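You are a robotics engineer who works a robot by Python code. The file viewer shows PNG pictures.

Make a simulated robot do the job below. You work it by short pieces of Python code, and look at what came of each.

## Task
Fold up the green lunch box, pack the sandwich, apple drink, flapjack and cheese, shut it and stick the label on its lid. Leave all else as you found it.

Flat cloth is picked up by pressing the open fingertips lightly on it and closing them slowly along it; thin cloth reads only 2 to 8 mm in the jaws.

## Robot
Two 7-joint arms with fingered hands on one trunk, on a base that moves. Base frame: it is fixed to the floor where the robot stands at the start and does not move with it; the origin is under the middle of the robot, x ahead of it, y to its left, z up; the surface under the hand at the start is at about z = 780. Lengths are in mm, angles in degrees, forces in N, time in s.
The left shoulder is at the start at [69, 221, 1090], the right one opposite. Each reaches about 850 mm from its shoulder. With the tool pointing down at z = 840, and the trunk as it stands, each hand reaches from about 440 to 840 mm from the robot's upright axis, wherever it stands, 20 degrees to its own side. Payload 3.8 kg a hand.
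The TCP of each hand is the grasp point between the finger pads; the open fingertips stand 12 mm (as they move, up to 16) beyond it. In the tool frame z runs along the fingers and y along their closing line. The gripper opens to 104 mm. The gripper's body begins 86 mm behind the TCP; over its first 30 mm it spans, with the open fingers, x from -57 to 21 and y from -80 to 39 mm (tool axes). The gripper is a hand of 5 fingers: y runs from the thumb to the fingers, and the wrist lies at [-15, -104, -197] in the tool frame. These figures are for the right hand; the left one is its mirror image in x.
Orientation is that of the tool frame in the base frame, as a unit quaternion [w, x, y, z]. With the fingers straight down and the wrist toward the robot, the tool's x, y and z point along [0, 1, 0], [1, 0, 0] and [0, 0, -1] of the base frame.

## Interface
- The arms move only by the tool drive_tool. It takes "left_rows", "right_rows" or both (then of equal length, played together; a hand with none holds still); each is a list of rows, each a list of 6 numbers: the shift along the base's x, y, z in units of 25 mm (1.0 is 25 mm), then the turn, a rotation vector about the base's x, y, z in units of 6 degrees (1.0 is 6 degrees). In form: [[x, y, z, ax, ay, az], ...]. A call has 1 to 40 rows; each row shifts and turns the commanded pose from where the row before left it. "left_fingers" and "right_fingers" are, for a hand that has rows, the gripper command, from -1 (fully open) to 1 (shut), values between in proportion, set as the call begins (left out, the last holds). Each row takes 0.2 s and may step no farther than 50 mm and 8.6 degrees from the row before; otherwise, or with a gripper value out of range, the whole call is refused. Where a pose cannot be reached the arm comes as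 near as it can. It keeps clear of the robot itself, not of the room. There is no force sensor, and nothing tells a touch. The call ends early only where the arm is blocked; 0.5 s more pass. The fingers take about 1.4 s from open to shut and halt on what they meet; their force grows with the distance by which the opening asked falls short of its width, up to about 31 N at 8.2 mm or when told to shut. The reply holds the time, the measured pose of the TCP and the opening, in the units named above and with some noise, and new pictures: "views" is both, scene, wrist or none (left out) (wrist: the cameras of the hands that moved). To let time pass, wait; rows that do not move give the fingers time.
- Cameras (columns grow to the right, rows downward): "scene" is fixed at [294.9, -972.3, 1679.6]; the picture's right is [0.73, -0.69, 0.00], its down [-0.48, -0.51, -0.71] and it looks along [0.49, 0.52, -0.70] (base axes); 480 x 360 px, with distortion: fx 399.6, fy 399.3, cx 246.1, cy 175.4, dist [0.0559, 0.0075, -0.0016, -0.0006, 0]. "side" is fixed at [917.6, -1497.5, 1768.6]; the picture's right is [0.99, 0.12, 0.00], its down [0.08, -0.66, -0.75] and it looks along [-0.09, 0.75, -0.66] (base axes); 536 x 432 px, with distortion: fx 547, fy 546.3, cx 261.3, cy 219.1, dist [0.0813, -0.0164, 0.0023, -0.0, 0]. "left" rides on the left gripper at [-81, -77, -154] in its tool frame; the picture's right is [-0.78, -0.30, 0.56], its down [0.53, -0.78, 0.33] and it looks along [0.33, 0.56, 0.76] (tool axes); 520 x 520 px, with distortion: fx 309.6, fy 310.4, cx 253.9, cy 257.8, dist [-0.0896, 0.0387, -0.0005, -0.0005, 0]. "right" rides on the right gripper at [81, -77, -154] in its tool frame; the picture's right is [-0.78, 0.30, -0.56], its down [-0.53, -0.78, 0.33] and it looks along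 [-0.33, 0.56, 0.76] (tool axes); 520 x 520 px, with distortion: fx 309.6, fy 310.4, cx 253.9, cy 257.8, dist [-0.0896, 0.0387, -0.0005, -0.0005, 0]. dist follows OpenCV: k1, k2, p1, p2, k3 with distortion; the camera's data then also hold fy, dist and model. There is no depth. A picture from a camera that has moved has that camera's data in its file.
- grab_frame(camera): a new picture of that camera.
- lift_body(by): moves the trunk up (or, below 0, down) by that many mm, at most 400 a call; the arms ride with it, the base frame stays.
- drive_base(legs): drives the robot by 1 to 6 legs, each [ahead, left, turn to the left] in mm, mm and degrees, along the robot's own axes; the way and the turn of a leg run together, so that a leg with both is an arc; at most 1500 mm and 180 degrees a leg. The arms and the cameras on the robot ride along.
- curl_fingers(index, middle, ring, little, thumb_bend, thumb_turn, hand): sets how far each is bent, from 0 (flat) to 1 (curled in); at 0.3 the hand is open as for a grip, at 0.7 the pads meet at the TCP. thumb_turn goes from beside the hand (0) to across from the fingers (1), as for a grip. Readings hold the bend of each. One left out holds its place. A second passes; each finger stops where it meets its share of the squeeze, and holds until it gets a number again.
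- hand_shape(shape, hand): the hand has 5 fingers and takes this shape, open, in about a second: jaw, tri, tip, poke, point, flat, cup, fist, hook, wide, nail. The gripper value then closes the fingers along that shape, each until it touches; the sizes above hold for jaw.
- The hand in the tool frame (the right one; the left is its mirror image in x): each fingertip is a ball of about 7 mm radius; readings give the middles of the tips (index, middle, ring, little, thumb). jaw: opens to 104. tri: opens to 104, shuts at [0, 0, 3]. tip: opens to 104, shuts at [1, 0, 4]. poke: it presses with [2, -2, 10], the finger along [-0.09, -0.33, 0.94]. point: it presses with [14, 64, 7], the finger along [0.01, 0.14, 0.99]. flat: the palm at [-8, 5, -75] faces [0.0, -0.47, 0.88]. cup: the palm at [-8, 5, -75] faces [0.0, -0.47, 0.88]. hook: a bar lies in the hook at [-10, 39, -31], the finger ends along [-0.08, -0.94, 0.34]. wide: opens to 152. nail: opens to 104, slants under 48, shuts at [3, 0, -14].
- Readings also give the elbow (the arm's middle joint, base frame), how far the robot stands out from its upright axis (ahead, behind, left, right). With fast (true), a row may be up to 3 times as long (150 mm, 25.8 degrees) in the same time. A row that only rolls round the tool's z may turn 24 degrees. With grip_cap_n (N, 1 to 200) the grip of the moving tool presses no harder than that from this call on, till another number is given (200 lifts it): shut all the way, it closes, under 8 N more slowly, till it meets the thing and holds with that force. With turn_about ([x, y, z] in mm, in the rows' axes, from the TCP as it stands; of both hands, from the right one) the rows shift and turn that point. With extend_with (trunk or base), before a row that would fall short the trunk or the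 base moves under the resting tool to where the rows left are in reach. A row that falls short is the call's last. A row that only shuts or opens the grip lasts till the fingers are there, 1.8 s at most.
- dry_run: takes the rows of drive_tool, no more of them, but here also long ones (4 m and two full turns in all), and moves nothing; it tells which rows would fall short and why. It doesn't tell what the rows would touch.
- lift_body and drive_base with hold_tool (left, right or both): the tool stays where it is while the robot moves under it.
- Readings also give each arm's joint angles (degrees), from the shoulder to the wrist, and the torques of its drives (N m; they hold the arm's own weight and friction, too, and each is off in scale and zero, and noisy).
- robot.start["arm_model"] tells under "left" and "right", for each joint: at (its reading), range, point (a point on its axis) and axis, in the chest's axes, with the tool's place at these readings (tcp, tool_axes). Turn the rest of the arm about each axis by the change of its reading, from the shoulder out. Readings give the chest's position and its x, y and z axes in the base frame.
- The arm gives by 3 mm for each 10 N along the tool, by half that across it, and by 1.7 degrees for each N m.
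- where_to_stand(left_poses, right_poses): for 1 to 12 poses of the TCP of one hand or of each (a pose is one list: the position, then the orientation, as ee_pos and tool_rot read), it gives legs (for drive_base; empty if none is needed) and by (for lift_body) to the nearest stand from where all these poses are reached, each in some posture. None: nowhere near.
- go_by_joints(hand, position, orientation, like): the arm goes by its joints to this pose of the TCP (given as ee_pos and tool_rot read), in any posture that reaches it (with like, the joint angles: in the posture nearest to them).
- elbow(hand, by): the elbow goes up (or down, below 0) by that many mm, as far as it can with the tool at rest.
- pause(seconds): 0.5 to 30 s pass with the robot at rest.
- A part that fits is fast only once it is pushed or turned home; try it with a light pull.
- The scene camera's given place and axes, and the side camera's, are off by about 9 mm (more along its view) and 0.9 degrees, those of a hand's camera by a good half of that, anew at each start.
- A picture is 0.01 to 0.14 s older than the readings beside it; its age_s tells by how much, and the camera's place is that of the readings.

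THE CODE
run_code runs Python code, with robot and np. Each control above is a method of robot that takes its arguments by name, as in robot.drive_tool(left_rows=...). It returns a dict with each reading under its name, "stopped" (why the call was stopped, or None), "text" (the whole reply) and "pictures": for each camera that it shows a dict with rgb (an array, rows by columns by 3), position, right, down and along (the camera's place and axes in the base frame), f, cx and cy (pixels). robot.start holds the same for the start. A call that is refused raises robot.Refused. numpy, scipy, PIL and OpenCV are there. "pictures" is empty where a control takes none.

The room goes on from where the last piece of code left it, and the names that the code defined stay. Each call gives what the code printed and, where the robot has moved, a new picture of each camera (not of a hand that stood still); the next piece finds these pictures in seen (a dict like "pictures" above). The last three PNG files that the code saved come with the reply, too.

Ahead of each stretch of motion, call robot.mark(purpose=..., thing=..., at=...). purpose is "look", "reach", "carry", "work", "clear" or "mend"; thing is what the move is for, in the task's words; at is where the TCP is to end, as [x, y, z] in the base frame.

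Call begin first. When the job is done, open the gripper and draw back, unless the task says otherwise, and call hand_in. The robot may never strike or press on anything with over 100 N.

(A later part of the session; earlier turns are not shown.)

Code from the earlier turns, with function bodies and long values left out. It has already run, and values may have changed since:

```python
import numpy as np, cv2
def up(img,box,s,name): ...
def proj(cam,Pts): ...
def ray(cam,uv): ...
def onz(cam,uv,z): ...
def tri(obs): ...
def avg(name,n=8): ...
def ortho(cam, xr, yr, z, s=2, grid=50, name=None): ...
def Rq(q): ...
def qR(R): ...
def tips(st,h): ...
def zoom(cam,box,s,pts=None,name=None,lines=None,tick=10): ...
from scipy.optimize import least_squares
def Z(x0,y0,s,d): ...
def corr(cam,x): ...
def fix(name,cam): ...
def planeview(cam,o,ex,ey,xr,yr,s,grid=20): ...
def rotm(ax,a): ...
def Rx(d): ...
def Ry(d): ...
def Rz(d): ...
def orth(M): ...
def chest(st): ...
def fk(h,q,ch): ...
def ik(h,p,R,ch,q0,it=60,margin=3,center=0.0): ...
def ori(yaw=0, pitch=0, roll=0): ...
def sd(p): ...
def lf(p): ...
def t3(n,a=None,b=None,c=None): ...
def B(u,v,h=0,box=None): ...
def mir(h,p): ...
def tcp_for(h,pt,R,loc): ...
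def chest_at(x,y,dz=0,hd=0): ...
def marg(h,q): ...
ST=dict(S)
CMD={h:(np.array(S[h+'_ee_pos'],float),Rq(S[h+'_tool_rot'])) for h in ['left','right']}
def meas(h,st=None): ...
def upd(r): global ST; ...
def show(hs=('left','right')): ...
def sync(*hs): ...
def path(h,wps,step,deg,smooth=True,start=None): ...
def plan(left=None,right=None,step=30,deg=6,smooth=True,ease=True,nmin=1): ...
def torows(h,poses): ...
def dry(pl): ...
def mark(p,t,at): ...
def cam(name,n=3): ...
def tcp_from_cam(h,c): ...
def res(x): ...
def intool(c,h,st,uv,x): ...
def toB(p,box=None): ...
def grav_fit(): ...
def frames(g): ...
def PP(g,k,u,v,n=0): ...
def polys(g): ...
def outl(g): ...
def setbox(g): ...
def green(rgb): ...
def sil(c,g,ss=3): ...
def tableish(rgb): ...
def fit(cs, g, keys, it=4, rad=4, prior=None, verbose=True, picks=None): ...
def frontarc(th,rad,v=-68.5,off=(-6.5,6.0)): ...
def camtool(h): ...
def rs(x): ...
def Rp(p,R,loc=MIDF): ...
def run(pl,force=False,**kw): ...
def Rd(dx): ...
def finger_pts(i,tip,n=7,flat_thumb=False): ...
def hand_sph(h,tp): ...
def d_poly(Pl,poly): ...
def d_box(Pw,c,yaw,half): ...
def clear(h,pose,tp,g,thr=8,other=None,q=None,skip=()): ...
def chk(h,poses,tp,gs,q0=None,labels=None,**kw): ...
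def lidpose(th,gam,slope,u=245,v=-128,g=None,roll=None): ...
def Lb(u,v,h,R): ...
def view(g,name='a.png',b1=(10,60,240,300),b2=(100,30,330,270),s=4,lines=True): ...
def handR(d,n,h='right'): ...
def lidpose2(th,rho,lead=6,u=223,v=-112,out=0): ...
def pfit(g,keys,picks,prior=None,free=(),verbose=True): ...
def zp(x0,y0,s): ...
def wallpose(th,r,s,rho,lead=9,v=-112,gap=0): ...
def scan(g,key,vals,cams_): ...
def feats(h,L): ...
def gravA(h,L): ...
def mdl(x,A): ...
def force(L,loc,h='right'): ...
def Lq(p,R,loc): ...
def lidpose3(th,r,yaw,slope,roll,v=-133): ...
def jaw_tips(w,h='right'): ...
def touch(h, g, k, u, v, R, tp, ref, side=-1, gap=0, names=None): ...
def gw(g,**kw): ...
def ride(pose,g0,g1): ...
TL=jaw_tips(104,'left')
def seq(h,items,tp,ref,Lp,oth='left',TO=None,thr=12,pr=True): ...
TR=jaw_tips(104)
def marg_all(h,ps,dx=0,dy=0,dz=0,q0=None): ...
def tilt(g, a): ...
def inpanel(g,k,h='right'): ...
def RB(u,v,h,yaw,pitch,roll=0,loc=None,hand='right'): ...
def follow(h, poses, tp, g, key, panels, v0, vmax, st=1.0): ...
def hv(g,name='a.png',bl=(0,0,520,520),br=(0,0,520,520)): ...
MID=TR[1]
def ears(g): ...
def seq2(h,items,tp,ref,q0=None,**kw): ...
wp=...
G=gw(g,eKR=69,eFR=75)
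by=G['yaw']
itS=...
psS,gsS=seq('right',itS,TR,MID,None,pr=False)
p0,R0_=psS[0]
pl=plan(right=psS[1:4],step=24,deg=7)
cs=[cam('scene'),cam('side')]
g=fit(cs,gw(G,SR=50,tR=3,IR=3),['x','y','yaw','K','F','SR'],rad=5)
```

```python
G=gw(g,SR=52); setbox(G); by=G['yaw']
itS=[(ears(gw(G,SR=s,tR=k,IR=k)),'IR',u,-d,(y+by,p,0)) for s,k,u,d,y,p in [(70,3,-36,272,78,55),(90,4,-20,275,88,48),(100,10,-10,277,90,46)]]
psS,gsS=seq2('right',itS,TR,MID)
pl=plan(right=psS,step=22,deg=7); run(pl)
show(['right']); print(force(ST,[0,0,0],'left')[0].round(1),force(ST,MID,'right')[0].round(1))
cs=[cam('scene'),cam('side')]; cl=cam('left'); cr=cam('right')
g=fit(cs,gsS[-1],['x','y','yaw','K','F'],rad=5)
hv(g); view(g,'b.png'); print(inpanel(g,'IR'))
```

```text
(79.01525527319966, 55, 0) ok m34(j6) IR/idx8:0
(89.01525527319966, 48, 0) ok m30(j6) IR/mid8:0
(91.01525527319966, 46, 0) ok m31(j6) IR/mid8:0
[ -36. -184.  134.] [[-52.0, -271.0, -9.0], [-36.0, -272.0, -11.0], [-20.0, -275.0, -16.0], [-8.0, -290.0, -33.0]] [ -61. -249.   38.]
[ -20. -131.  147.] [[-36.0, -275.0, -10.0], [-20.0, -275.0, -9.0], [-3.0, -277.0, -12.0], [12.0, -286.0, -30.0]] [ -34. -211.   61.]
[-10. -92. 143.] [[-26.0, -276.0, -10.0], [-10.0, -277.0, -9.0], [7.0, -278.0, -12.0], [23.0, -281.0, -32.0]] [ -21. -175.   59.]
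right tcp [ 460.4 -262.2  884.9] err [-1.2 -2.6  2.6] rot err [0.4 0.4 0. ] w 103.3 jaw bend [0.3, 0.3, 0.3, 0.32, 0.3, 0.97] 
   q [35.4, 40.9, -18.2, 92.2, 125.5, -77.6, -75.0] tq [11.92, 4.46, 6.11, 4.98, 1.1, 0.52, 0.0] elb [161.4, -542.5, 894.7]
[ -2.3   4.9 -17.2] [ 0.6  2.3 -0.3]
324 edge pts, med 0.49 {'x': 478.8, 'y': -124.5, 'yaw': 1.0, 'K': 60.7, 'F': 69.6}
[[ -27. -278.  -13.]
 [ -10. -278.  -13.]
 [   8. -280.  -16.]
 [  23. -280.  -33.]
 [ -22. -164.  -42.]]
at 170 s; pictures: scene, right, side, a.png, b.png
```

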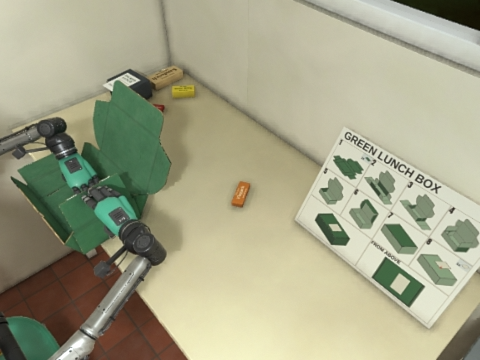

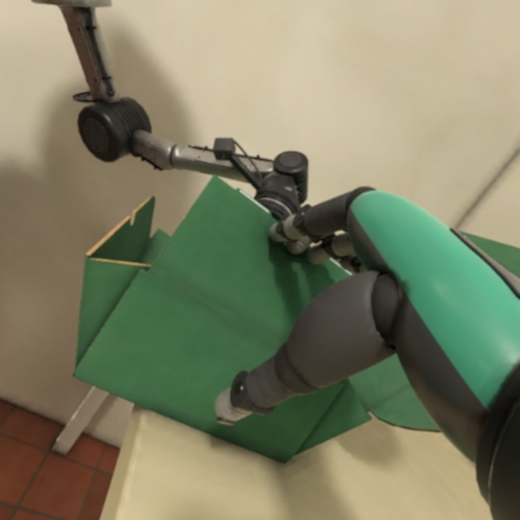

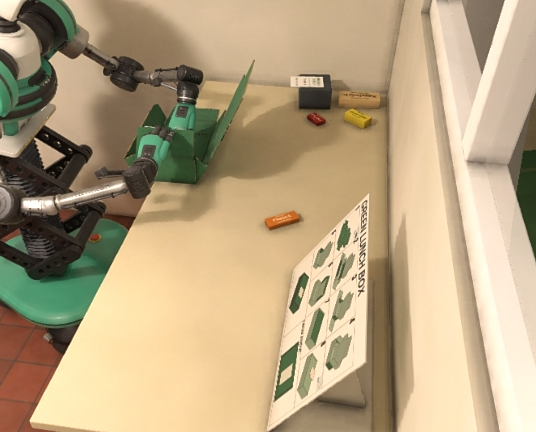

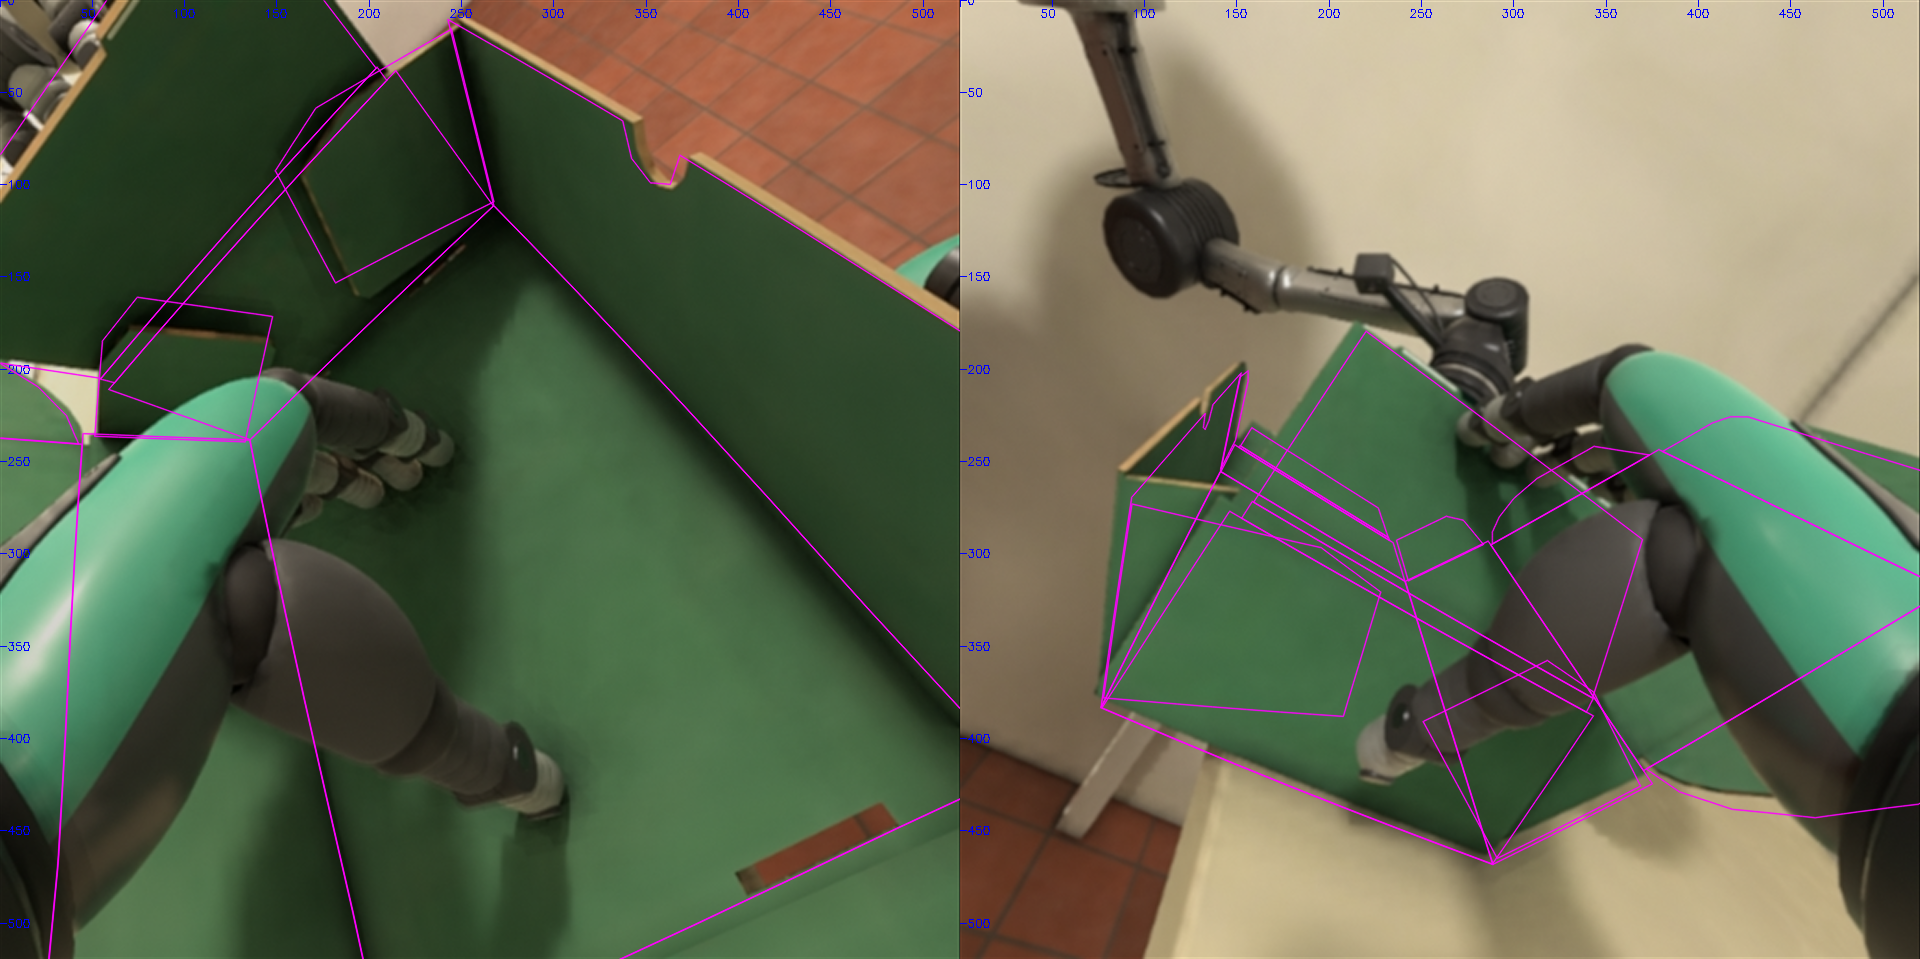

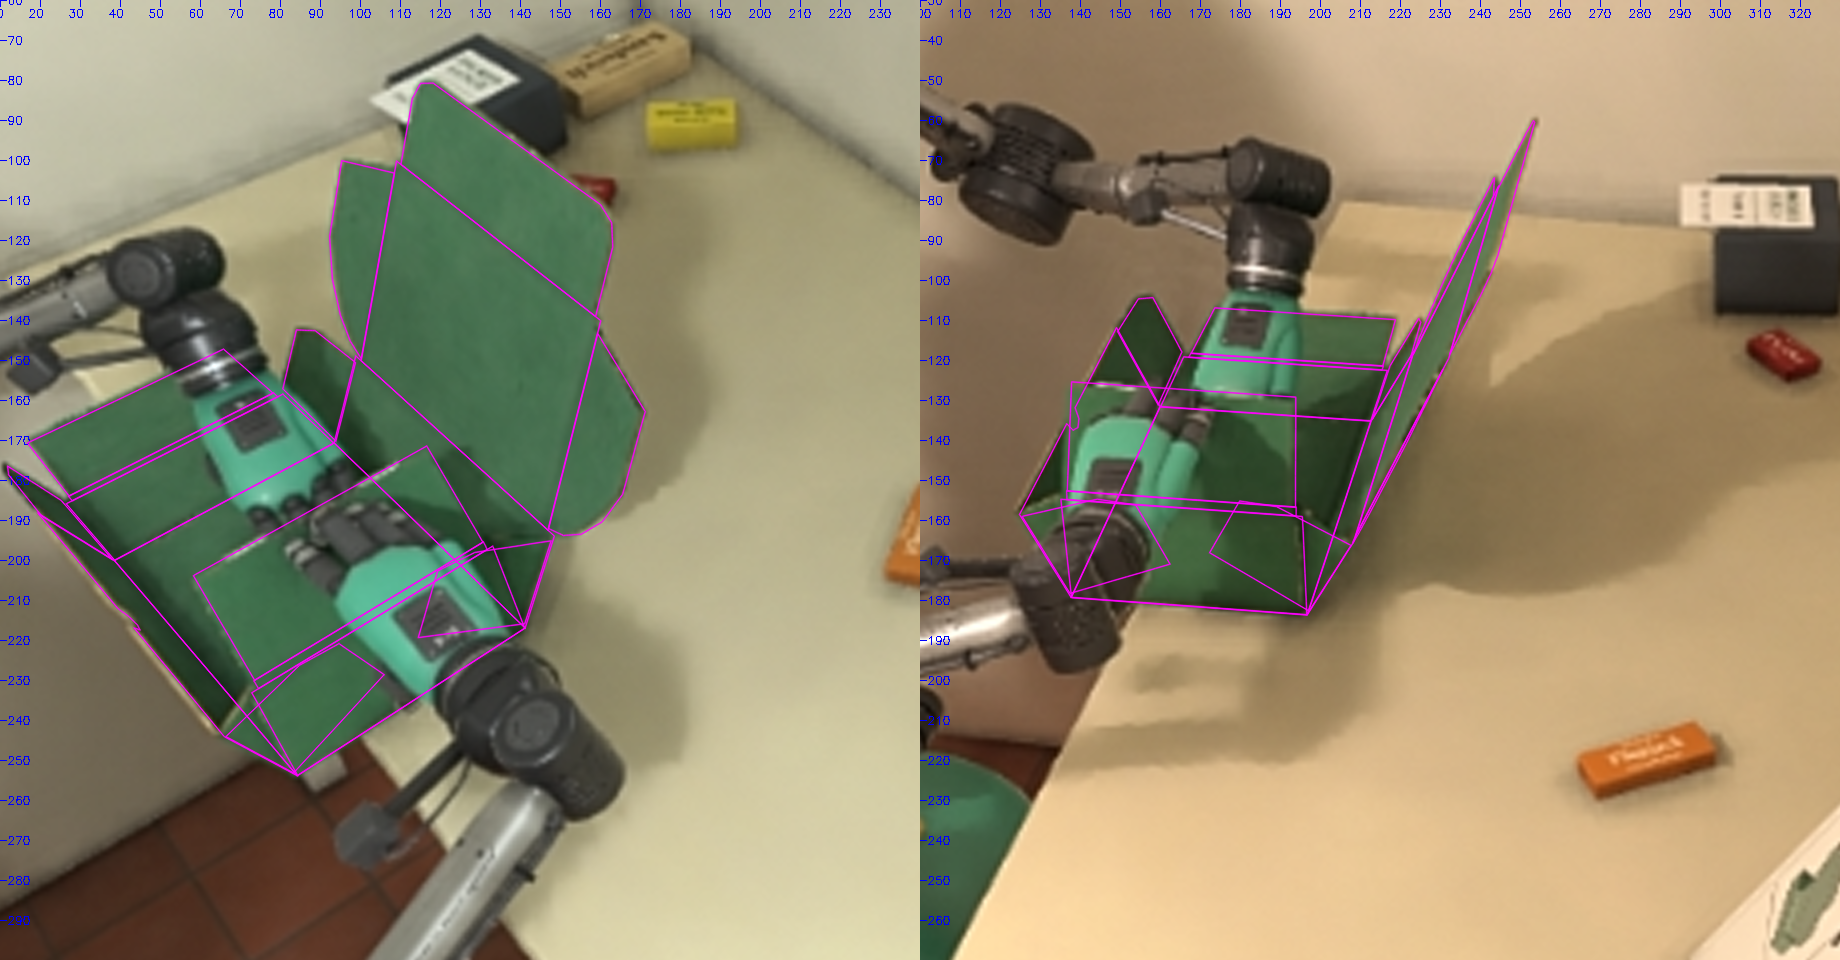

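```python
G=gw(g,SR=104,tR=5,IR=5,eFR=112,eKR=110); setbox(G)
wp=[RB(-8,-74,135,90,42,loc=MID),RB(-6,-56,120,90,38,loc=MID)]
chk('right',wp,TR,gw(G,SR=108,tR=20,IR=20),thr=25,other=('left',meas('left'),TL))
pl=plan(right=wp,step=14,deg=7); run(pl)
show(['right']); print(force(ST,[0,0,0],'left')[0].round(1),force(ST,MID,'right')[0].round(1))
cs=[cam('scene'),cam('side')]; cl=cam('left'); cr=cam('right')
g=fit(cs,gw(G,SR=110,tR=17,IR=17),['x','y','yaw','K','F'],rad=5)
hv(g); view(g,'b.png'); print(inpanel(g,'IR'))
```

```text
0 ok m37(j6) IR/mid8:22
1 ok m38(j6) SR/th8:25 IR/mid8:-1
right tcp [ 462.7 -230.3  868.6] err [-1.4 -0.6  2.3] rot err [ 0.5  0.2 -0.2] w 103.3 jaw bend [0.3, 0.3, 0.3, 0.32, 0.3, 0.97] 
   q [39.0, 40.2, -23.9, 95.1, 117.0, -74.0, -70.0] tq [11.7, 3.75, 6.03, 4.5, 0.78, 0.57, 0.0] elb [178.4, -538.6, 895.5]
[ -1.9   4.4 -17.8] [ 0.7  2.  -1.6]
317 edge pts, med 0.49 {'x': 478.6, 'y': -124.1, 'yaw': 1.0, 'K': 63.5, 'F': 67.0}
[[ -23. -274.  -10.]
 [  -7. -275.   -9.]
 [  11. -275.  -13.]
 [  26. -270.  -30.]
 [ -19. -157.   -6.]]
at 173 s; pictures: scene, right, left, side, a.png, b.png
```

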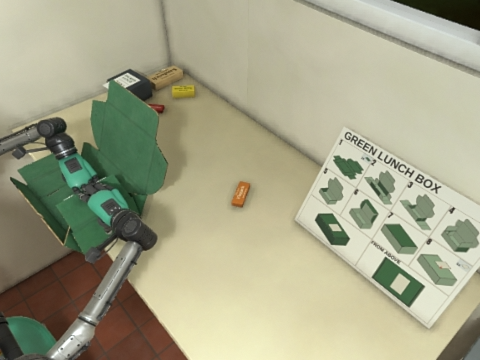

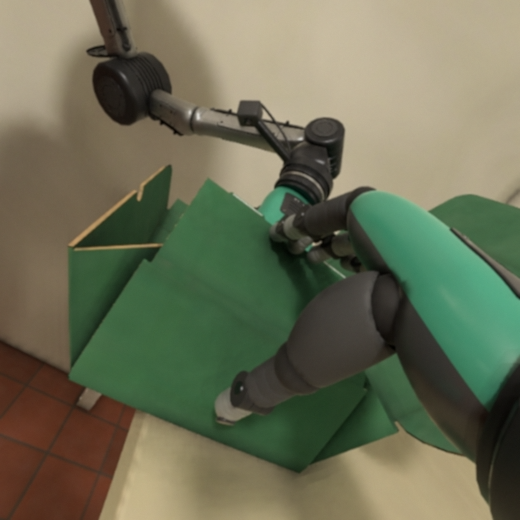

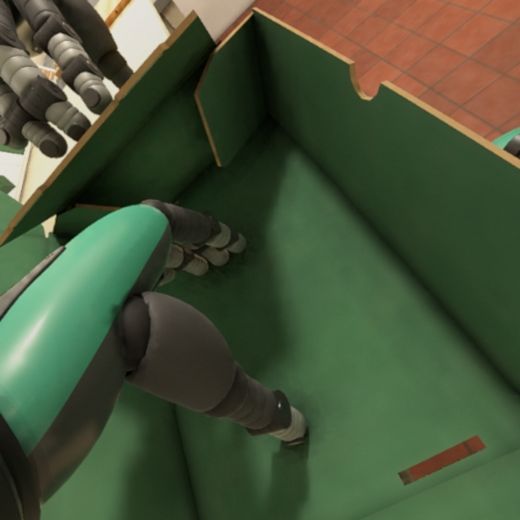

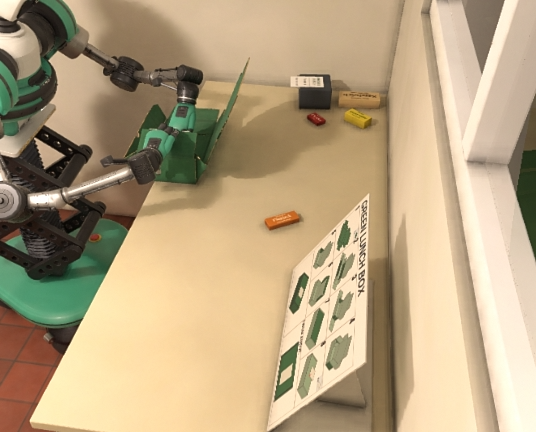

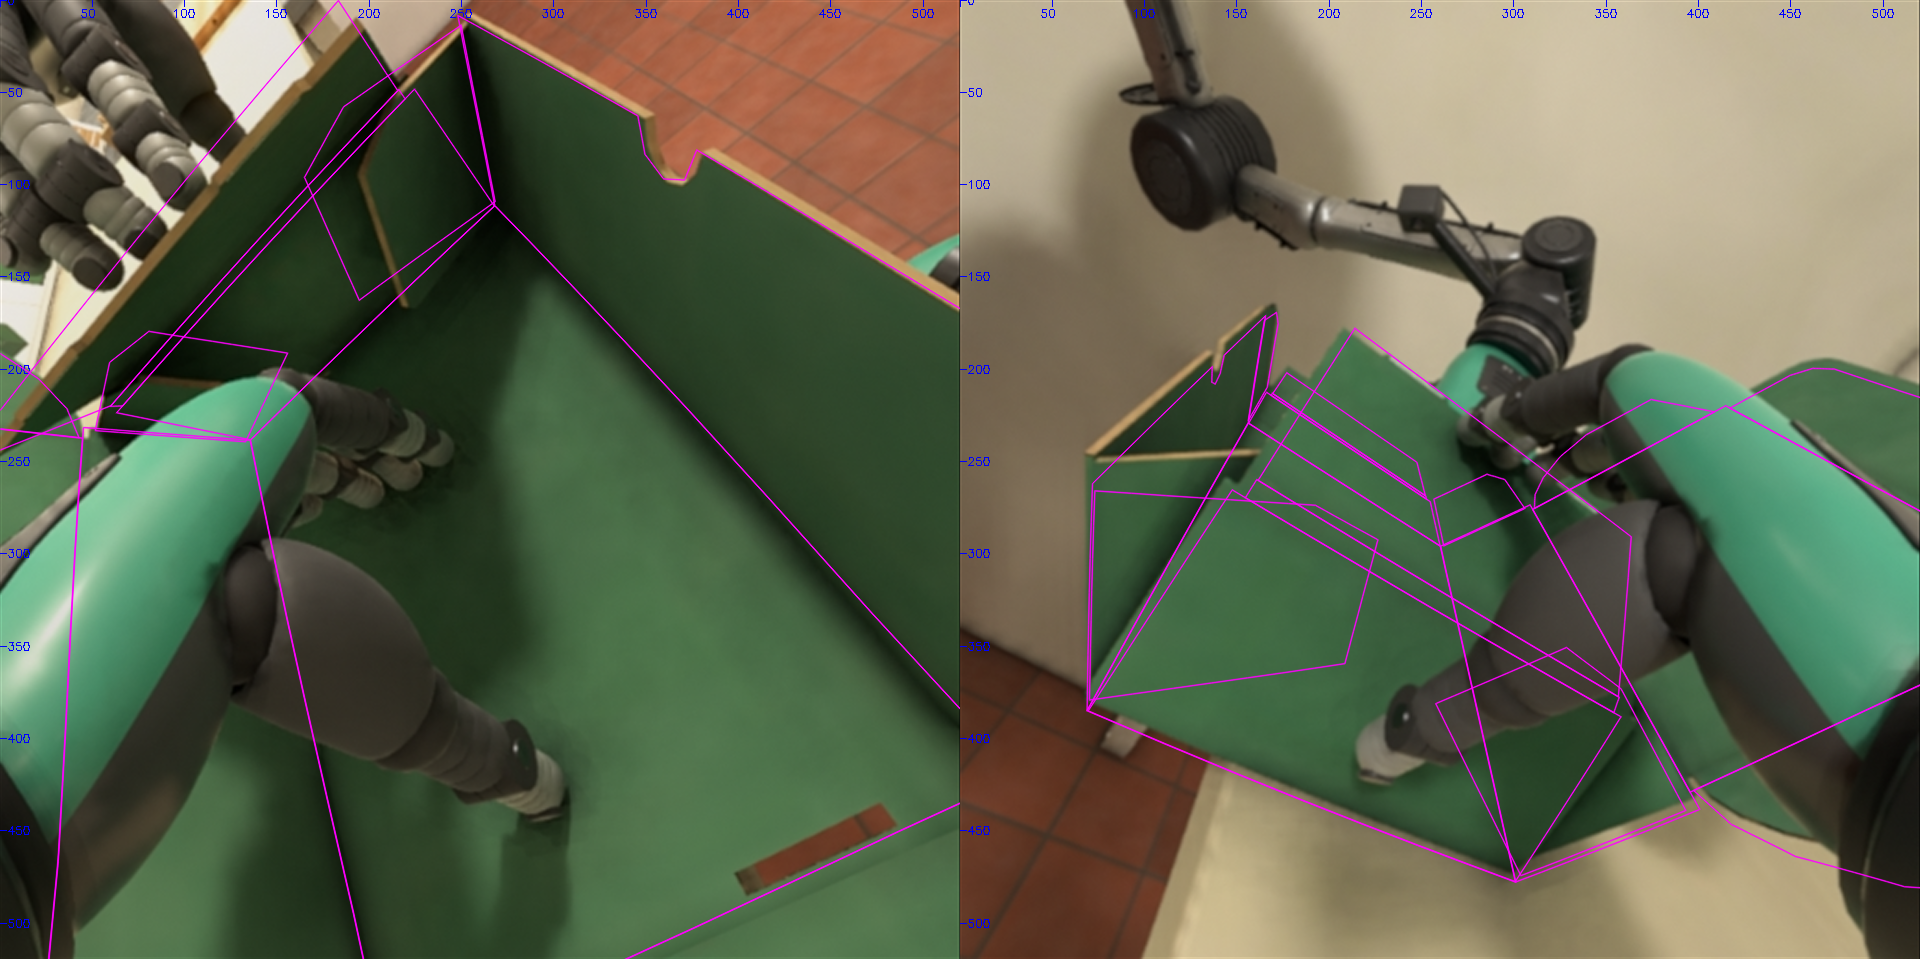

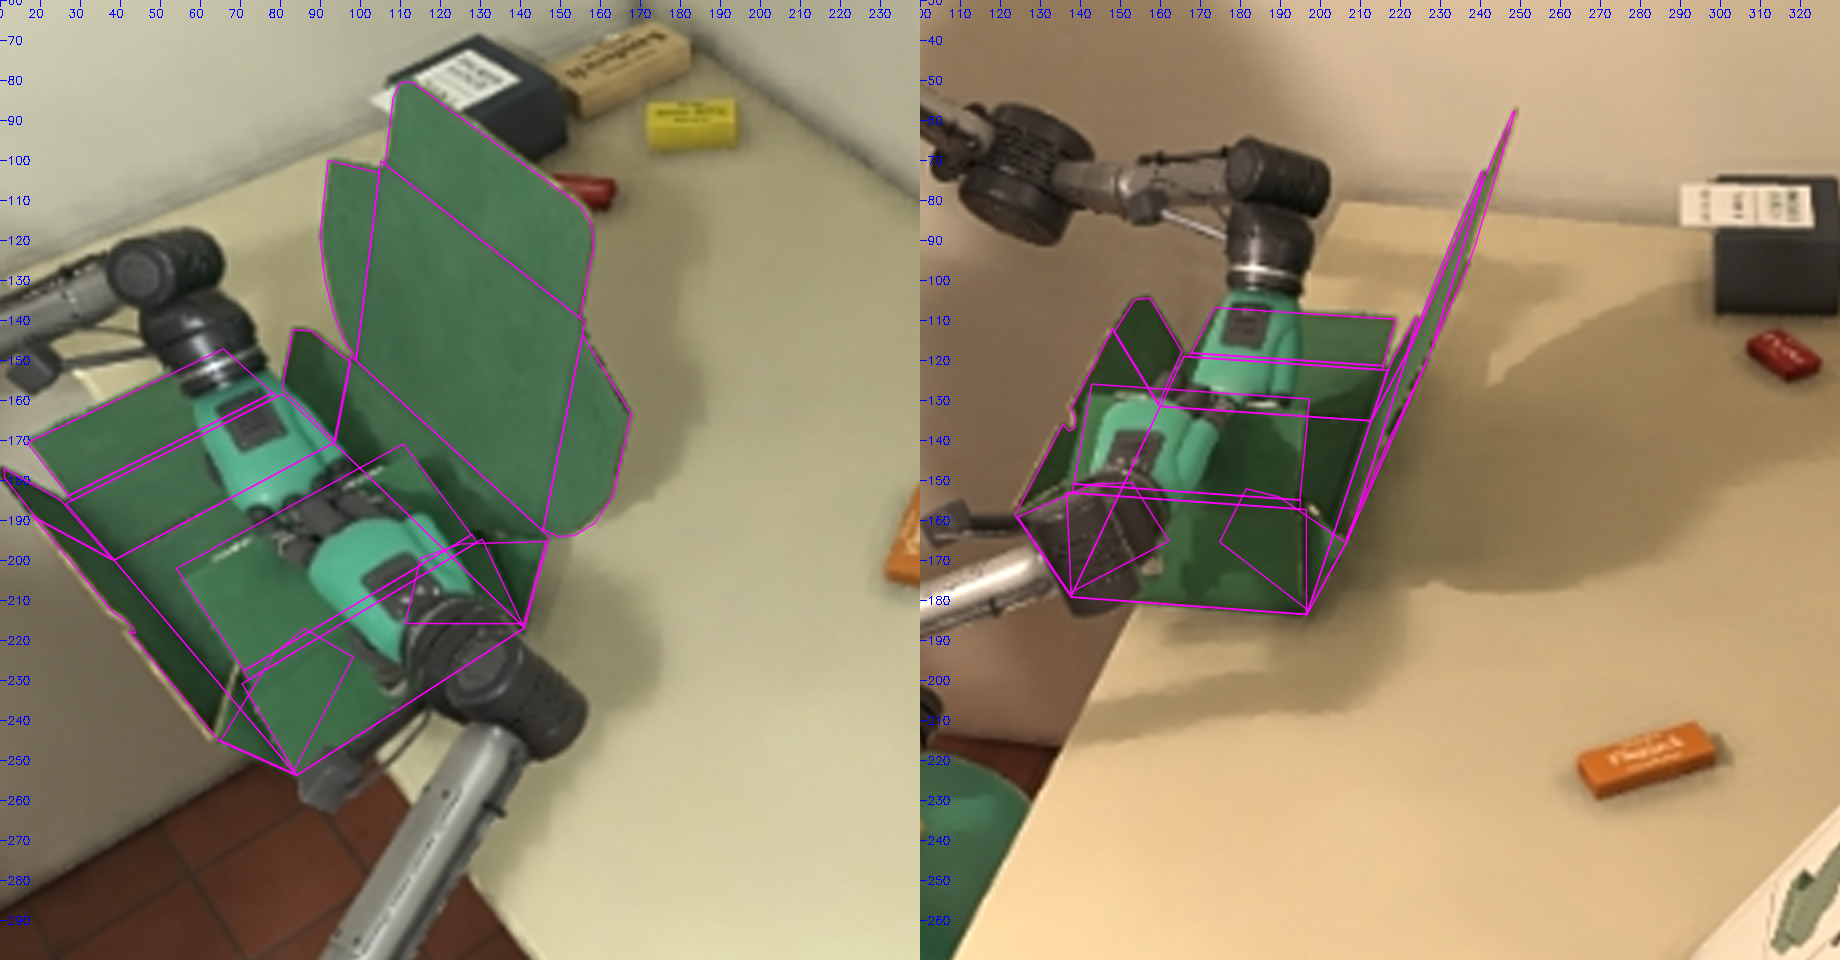

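```python
pk=[(cr,'IR',(-80.2,-293,-1.2),(209,179)),(cr,'SR',(-87.5,-209.5,-1.2),(144,259)),(cr,'SR',(-87.5,-130.6,-1.2),(69,379)),(cr,'SR',(87.5,-130.6,-1.2),(301,471)),(cl,'IR',(-80.2,-293,1.2),(198,18)),(cl,'eFR',(-145.2,-211.5,1.2),(199,95)),(cl,'eFR',(-91.5,-211.5,1.2),(222,165))]
def pf2(g,pk,keys=('SR','phi','eFR'),free=()):
    s='R' if 'SR' in keys else 'L'
    def mk(x):
        gg=dict(g)
        for k,v in zip(keys,x):
            if k=='phi': gg['t'+s]=gg['I'+s]=v/2
            else: gg[k]=v
        return gg
    def rs(x):
        Fm=frames(mk(x)); r=[]; n=len(keys); cc={}
        for i,c in enumerate(free): cc[id(c)]=corr(c,np.r_[x[n+3*i:n+3*i+3],0,0,0]); r+=list(x[n+3*i:n+3*i+3]/1.0)
        for c,k,uvn,px in pk: r+=list((proj(cc.get(id(c),c),Fm[k][0]@np.array(uvn,float)+Fm[k][1])-np.array(px))/(1.5 if c['rgb'].shape[0]==520 else 0.6))
        return np.array(r)
    s_=least_squares(rs,[g['t'+s]+g['I'+s] if k=='phi' else g[k] for k in keys]+[0]*3*len(free),loss='soft_l1')
    print(dict(zip(keys,s_.x.round(1))),s_.x[len(keys):].round(1),np.hypot(*s_.fun[3*len(free):].reshape(-1,2).T).round(1)); return mk(s_.x)
G=pf2(gw(g,eFR=132),pk,free=(cr,cl)); setbox(G)
wp=[RB(-6,-53,108,90,32,loc=MID),RB(-6,-55,96,90,25,loc=MID)]
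chk('right',wp,TR,gw(G,SR=105,tR=33,IR=33),thr=25,other=('left',meas('left'),TL))
pl=plan(right=wp,step=10,deg=7); run(pl)
show(['right']); print(force(ST,[0,0,0],'left')[0].round(1),force(ST,MID,'right')[0].round(1))
cs=[cam('scene'),cam('side')]; cl=cam('left'); cr=cam('right')
g=fit(cs,gw(G,SR=107,tR=33,IR=33),['x','y','yaw','K','F'],rad=5)
hv(g); view(g,'b.png'); print(inpanel(g,'IR'))
```

```text
{'SR': np.float64(108.7), 'phi': np.float64(42.4), 'eFR': np.float64(132.8)} [ 0.2  3.7 -0.4  0.8  2.2  0.1] [0.5 2.  0.3 1.7 0.8 1.9 2.5]
0 ok m40(j6) IR/mid8:9
1 ok m39(j6) IR/mid8:-3
right tcp [ 462.7 -234.2  859.6] err [-1.2  0.3  5.5] rot err [ 0.8  0.2 -0.3] w 104.0 jaw bend [0.29, 0.27, 0.3, 0.32, 0.3, 0.97] 
   q [44.5, 43.0, -29.3, 98.7, 107.7, -74.7, -61.7] tq [9.38, 5.86, 4.92, 2.72, -0.75, -0.51, -0.06] elb [188.8, -546.0, 915.8]
[ -2.5   4.2 -17.7] [-0.7 -2.2 -7.5]
244 edge pts, med 0.31 {'x': 478.2, 'y': -124.3, 'yaw': 0.9, 'K': 66.6, 'F': 68.3}
[[ -23. -266.  -17.]
 [  -5. -271.  -18.]
 [  11. -265.  -19.]
 [  27. -255.  -34.]
 [ -18. -153.   21.]]
at 175 s; pictures: scene, right, left, side, a.png, b.png
```

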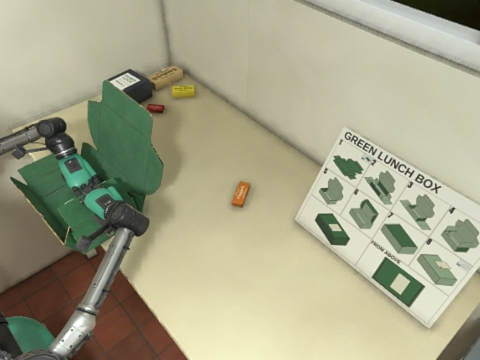

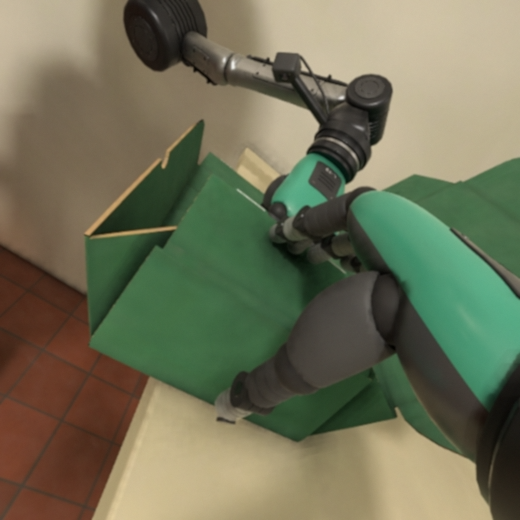

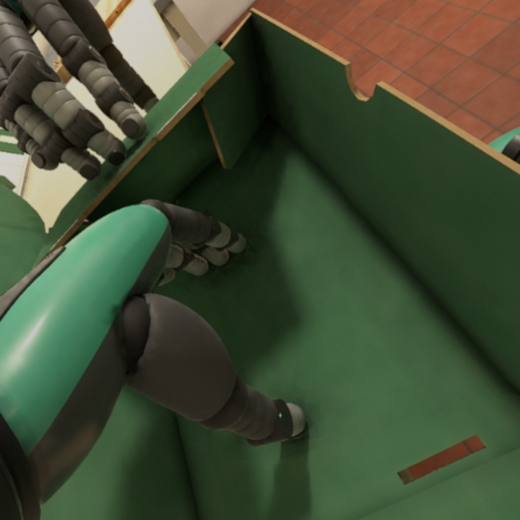

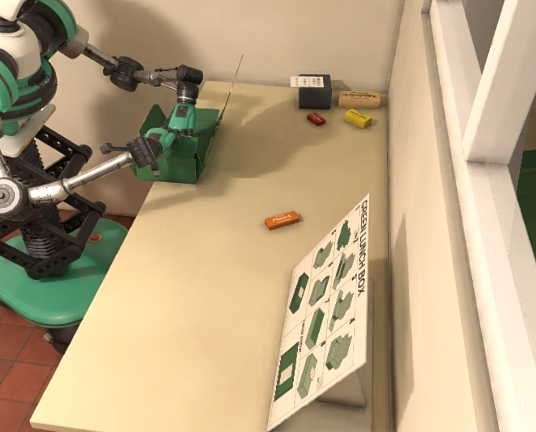

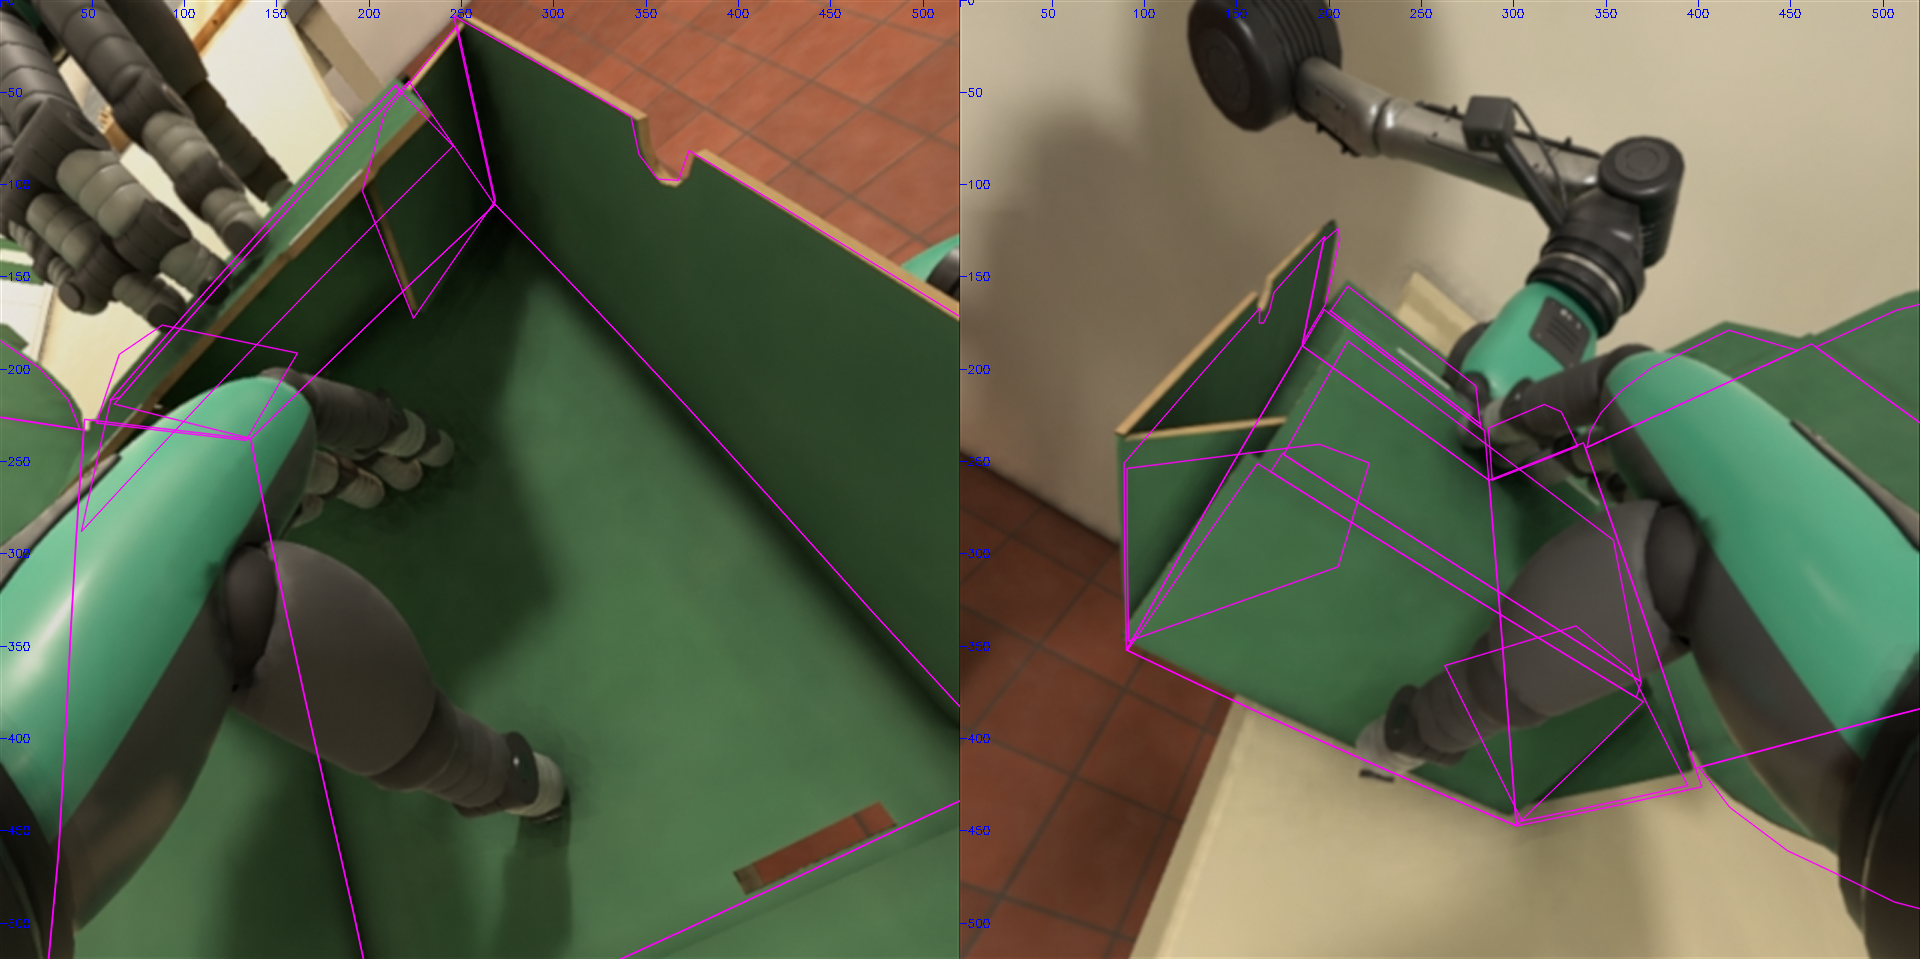

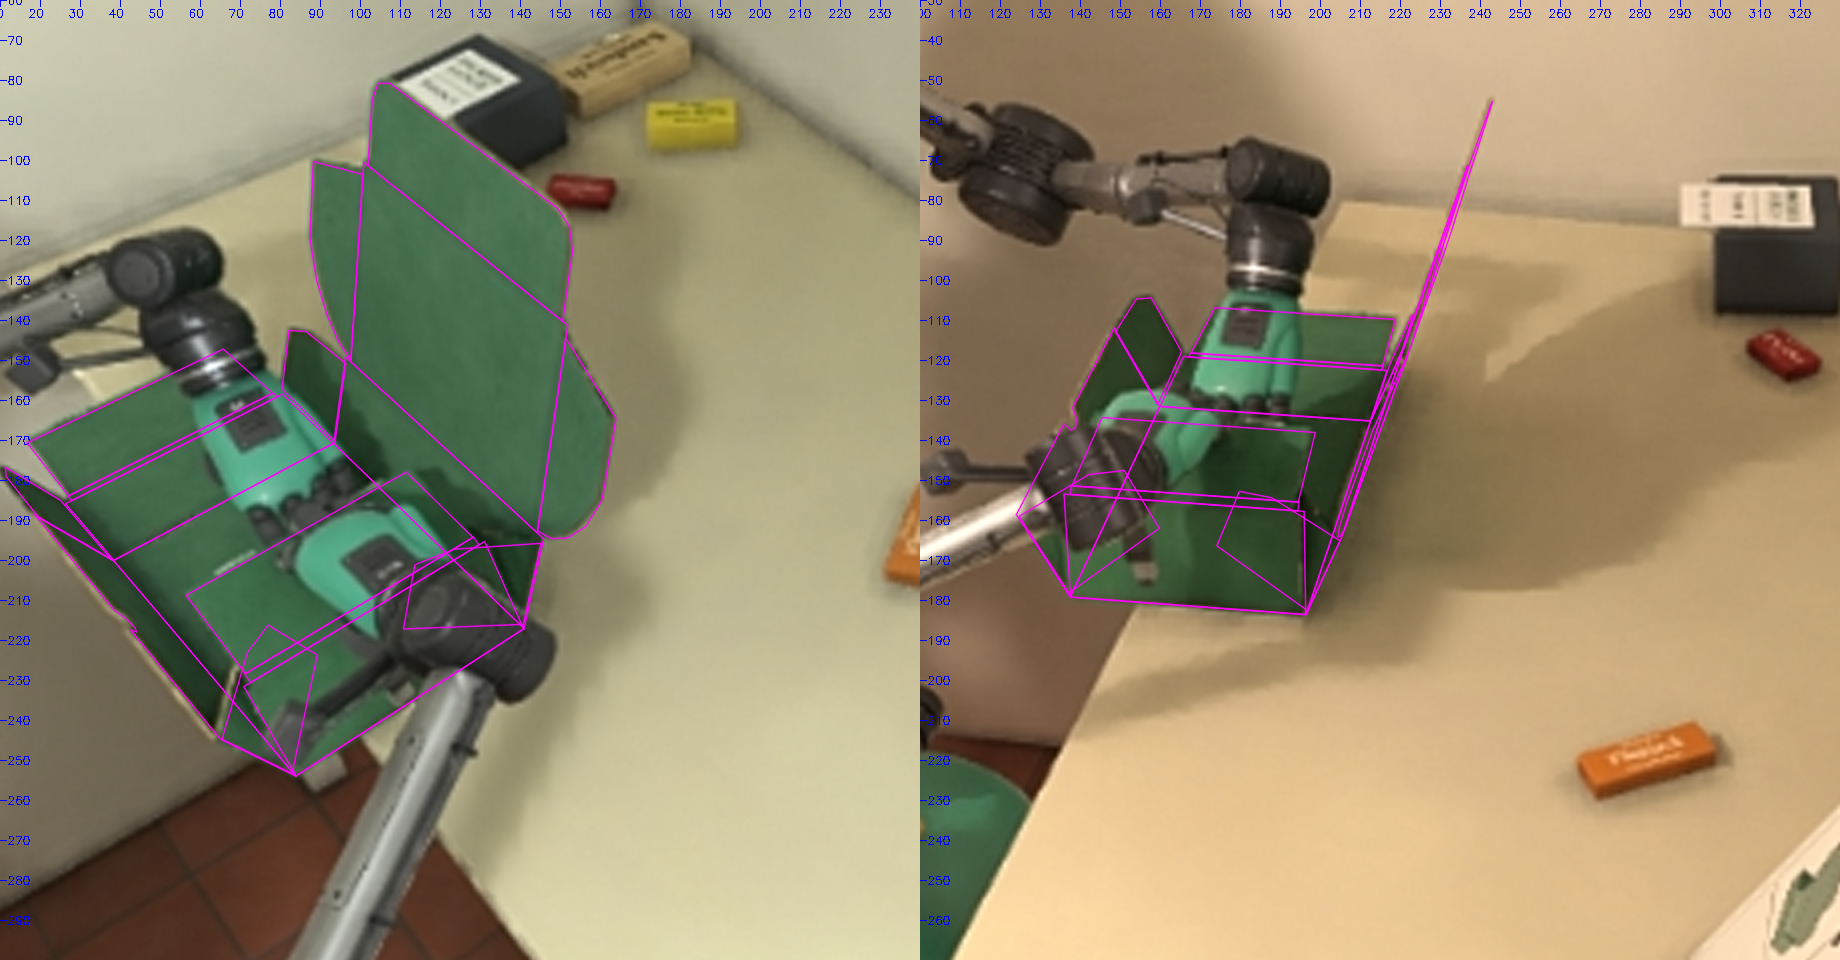

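```python
pk=[(cr,'IR',(-80.2,-293,-1.2),(212,175)),(cr,'SR',(-87.5,-209.5,-1.2),(156,245)),(cr,'SR',(-87.5,-130.6,-1.2),(89,346)),(cr,'SR',(87.5,-130.6,-1.2),(298,441)),(cl,'IR',(-80.2,-293,1.2),(235,63)),(cl,'eFR',(-91.5,-211.5,1.2),(227,167))]
G=pf2(gw(g,eFR=135,SR=110,tR=27,IR=27),pk,free=(cr,cl)); setbox(G)
print(np.array([toB(t) for t in tips(ST,'right')]).round(0), inpanel(G,'IR'))
wp=[RB(-6,-66,99,90,28,loc=MID),RB(-6,-80,100,90,30,loc=MID)]
pl=plan(right=wp,step=8,deg=7); run(pl)
show(['right']); print(force(ST,[0,0,0],'left')[0].round(1),force(ST,MID,'right')[0].round(1))
cs=[cam('scene'),cam('side')]; cl=cam('left'); cr=cam('right')
g=fit(cs,gw(G,SR=94,tR=36,IR=36,eFR=100,eKR=100),['x','y','yaw','K','F'],rad=5)
hv(g); view(g,'b.png'); print(inpanel(g,'IR'))
```

```text
{'SR': np.float64(103.6), 'phi': np.float64(66.4), 'eFR': np.float64(133.9)} [ 1.3  4.5 -0.6  0.2  1.9  0.3] [0.3 1.2 0.8 1.5 0.2 1.9]
[[ -23.  -55.  104.]
 [  -5.  -50.  106.]
 [  11.  -56.  106.]
 [  27.  -68.  120.]
 [ -18. -162.   53.]] [[ -23. -271.  -12.]
 [  -5. -276.  -13.]
 [  11. -270.  -14.]
 [  27. -262.  -30.]
 [ -18. -157.   20.]]
right tcp [ 463.  -257.9  855.5] err [-0.7 -0.3  2.1] rot err [0.1 0.1 0.1] w 102.9 jaw bend [0.31, 0.31, 0.3, 0.32, 0.3, 0.97] 
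   q [40.8, 44.1, -25.2, 96.0, 112.9, -76.2, -67.9] tq [11.0, 4.89, 5.82, 3.01, 0.2, 0.16, 0.04] elb [173.6, -549.8, 914.3]
[ -2.1   4.5 -18.2] [ 0.2 -0.  -3.9]
263 edge pts, med 0.49 {'x': 478.0, 'y': -123.5, 'yaw': 0.9, 'K': 64.9, 'F': 68.4}
[[ -23. -257.   -8.]
 [  -6. -258.   -7.]
 [  11. -258.  -11.]
 [  26. -249.  -26.]
 [ -17. -144.   24.]]
at 180 s; pictures: scene, right, side, a.png, b.png
```

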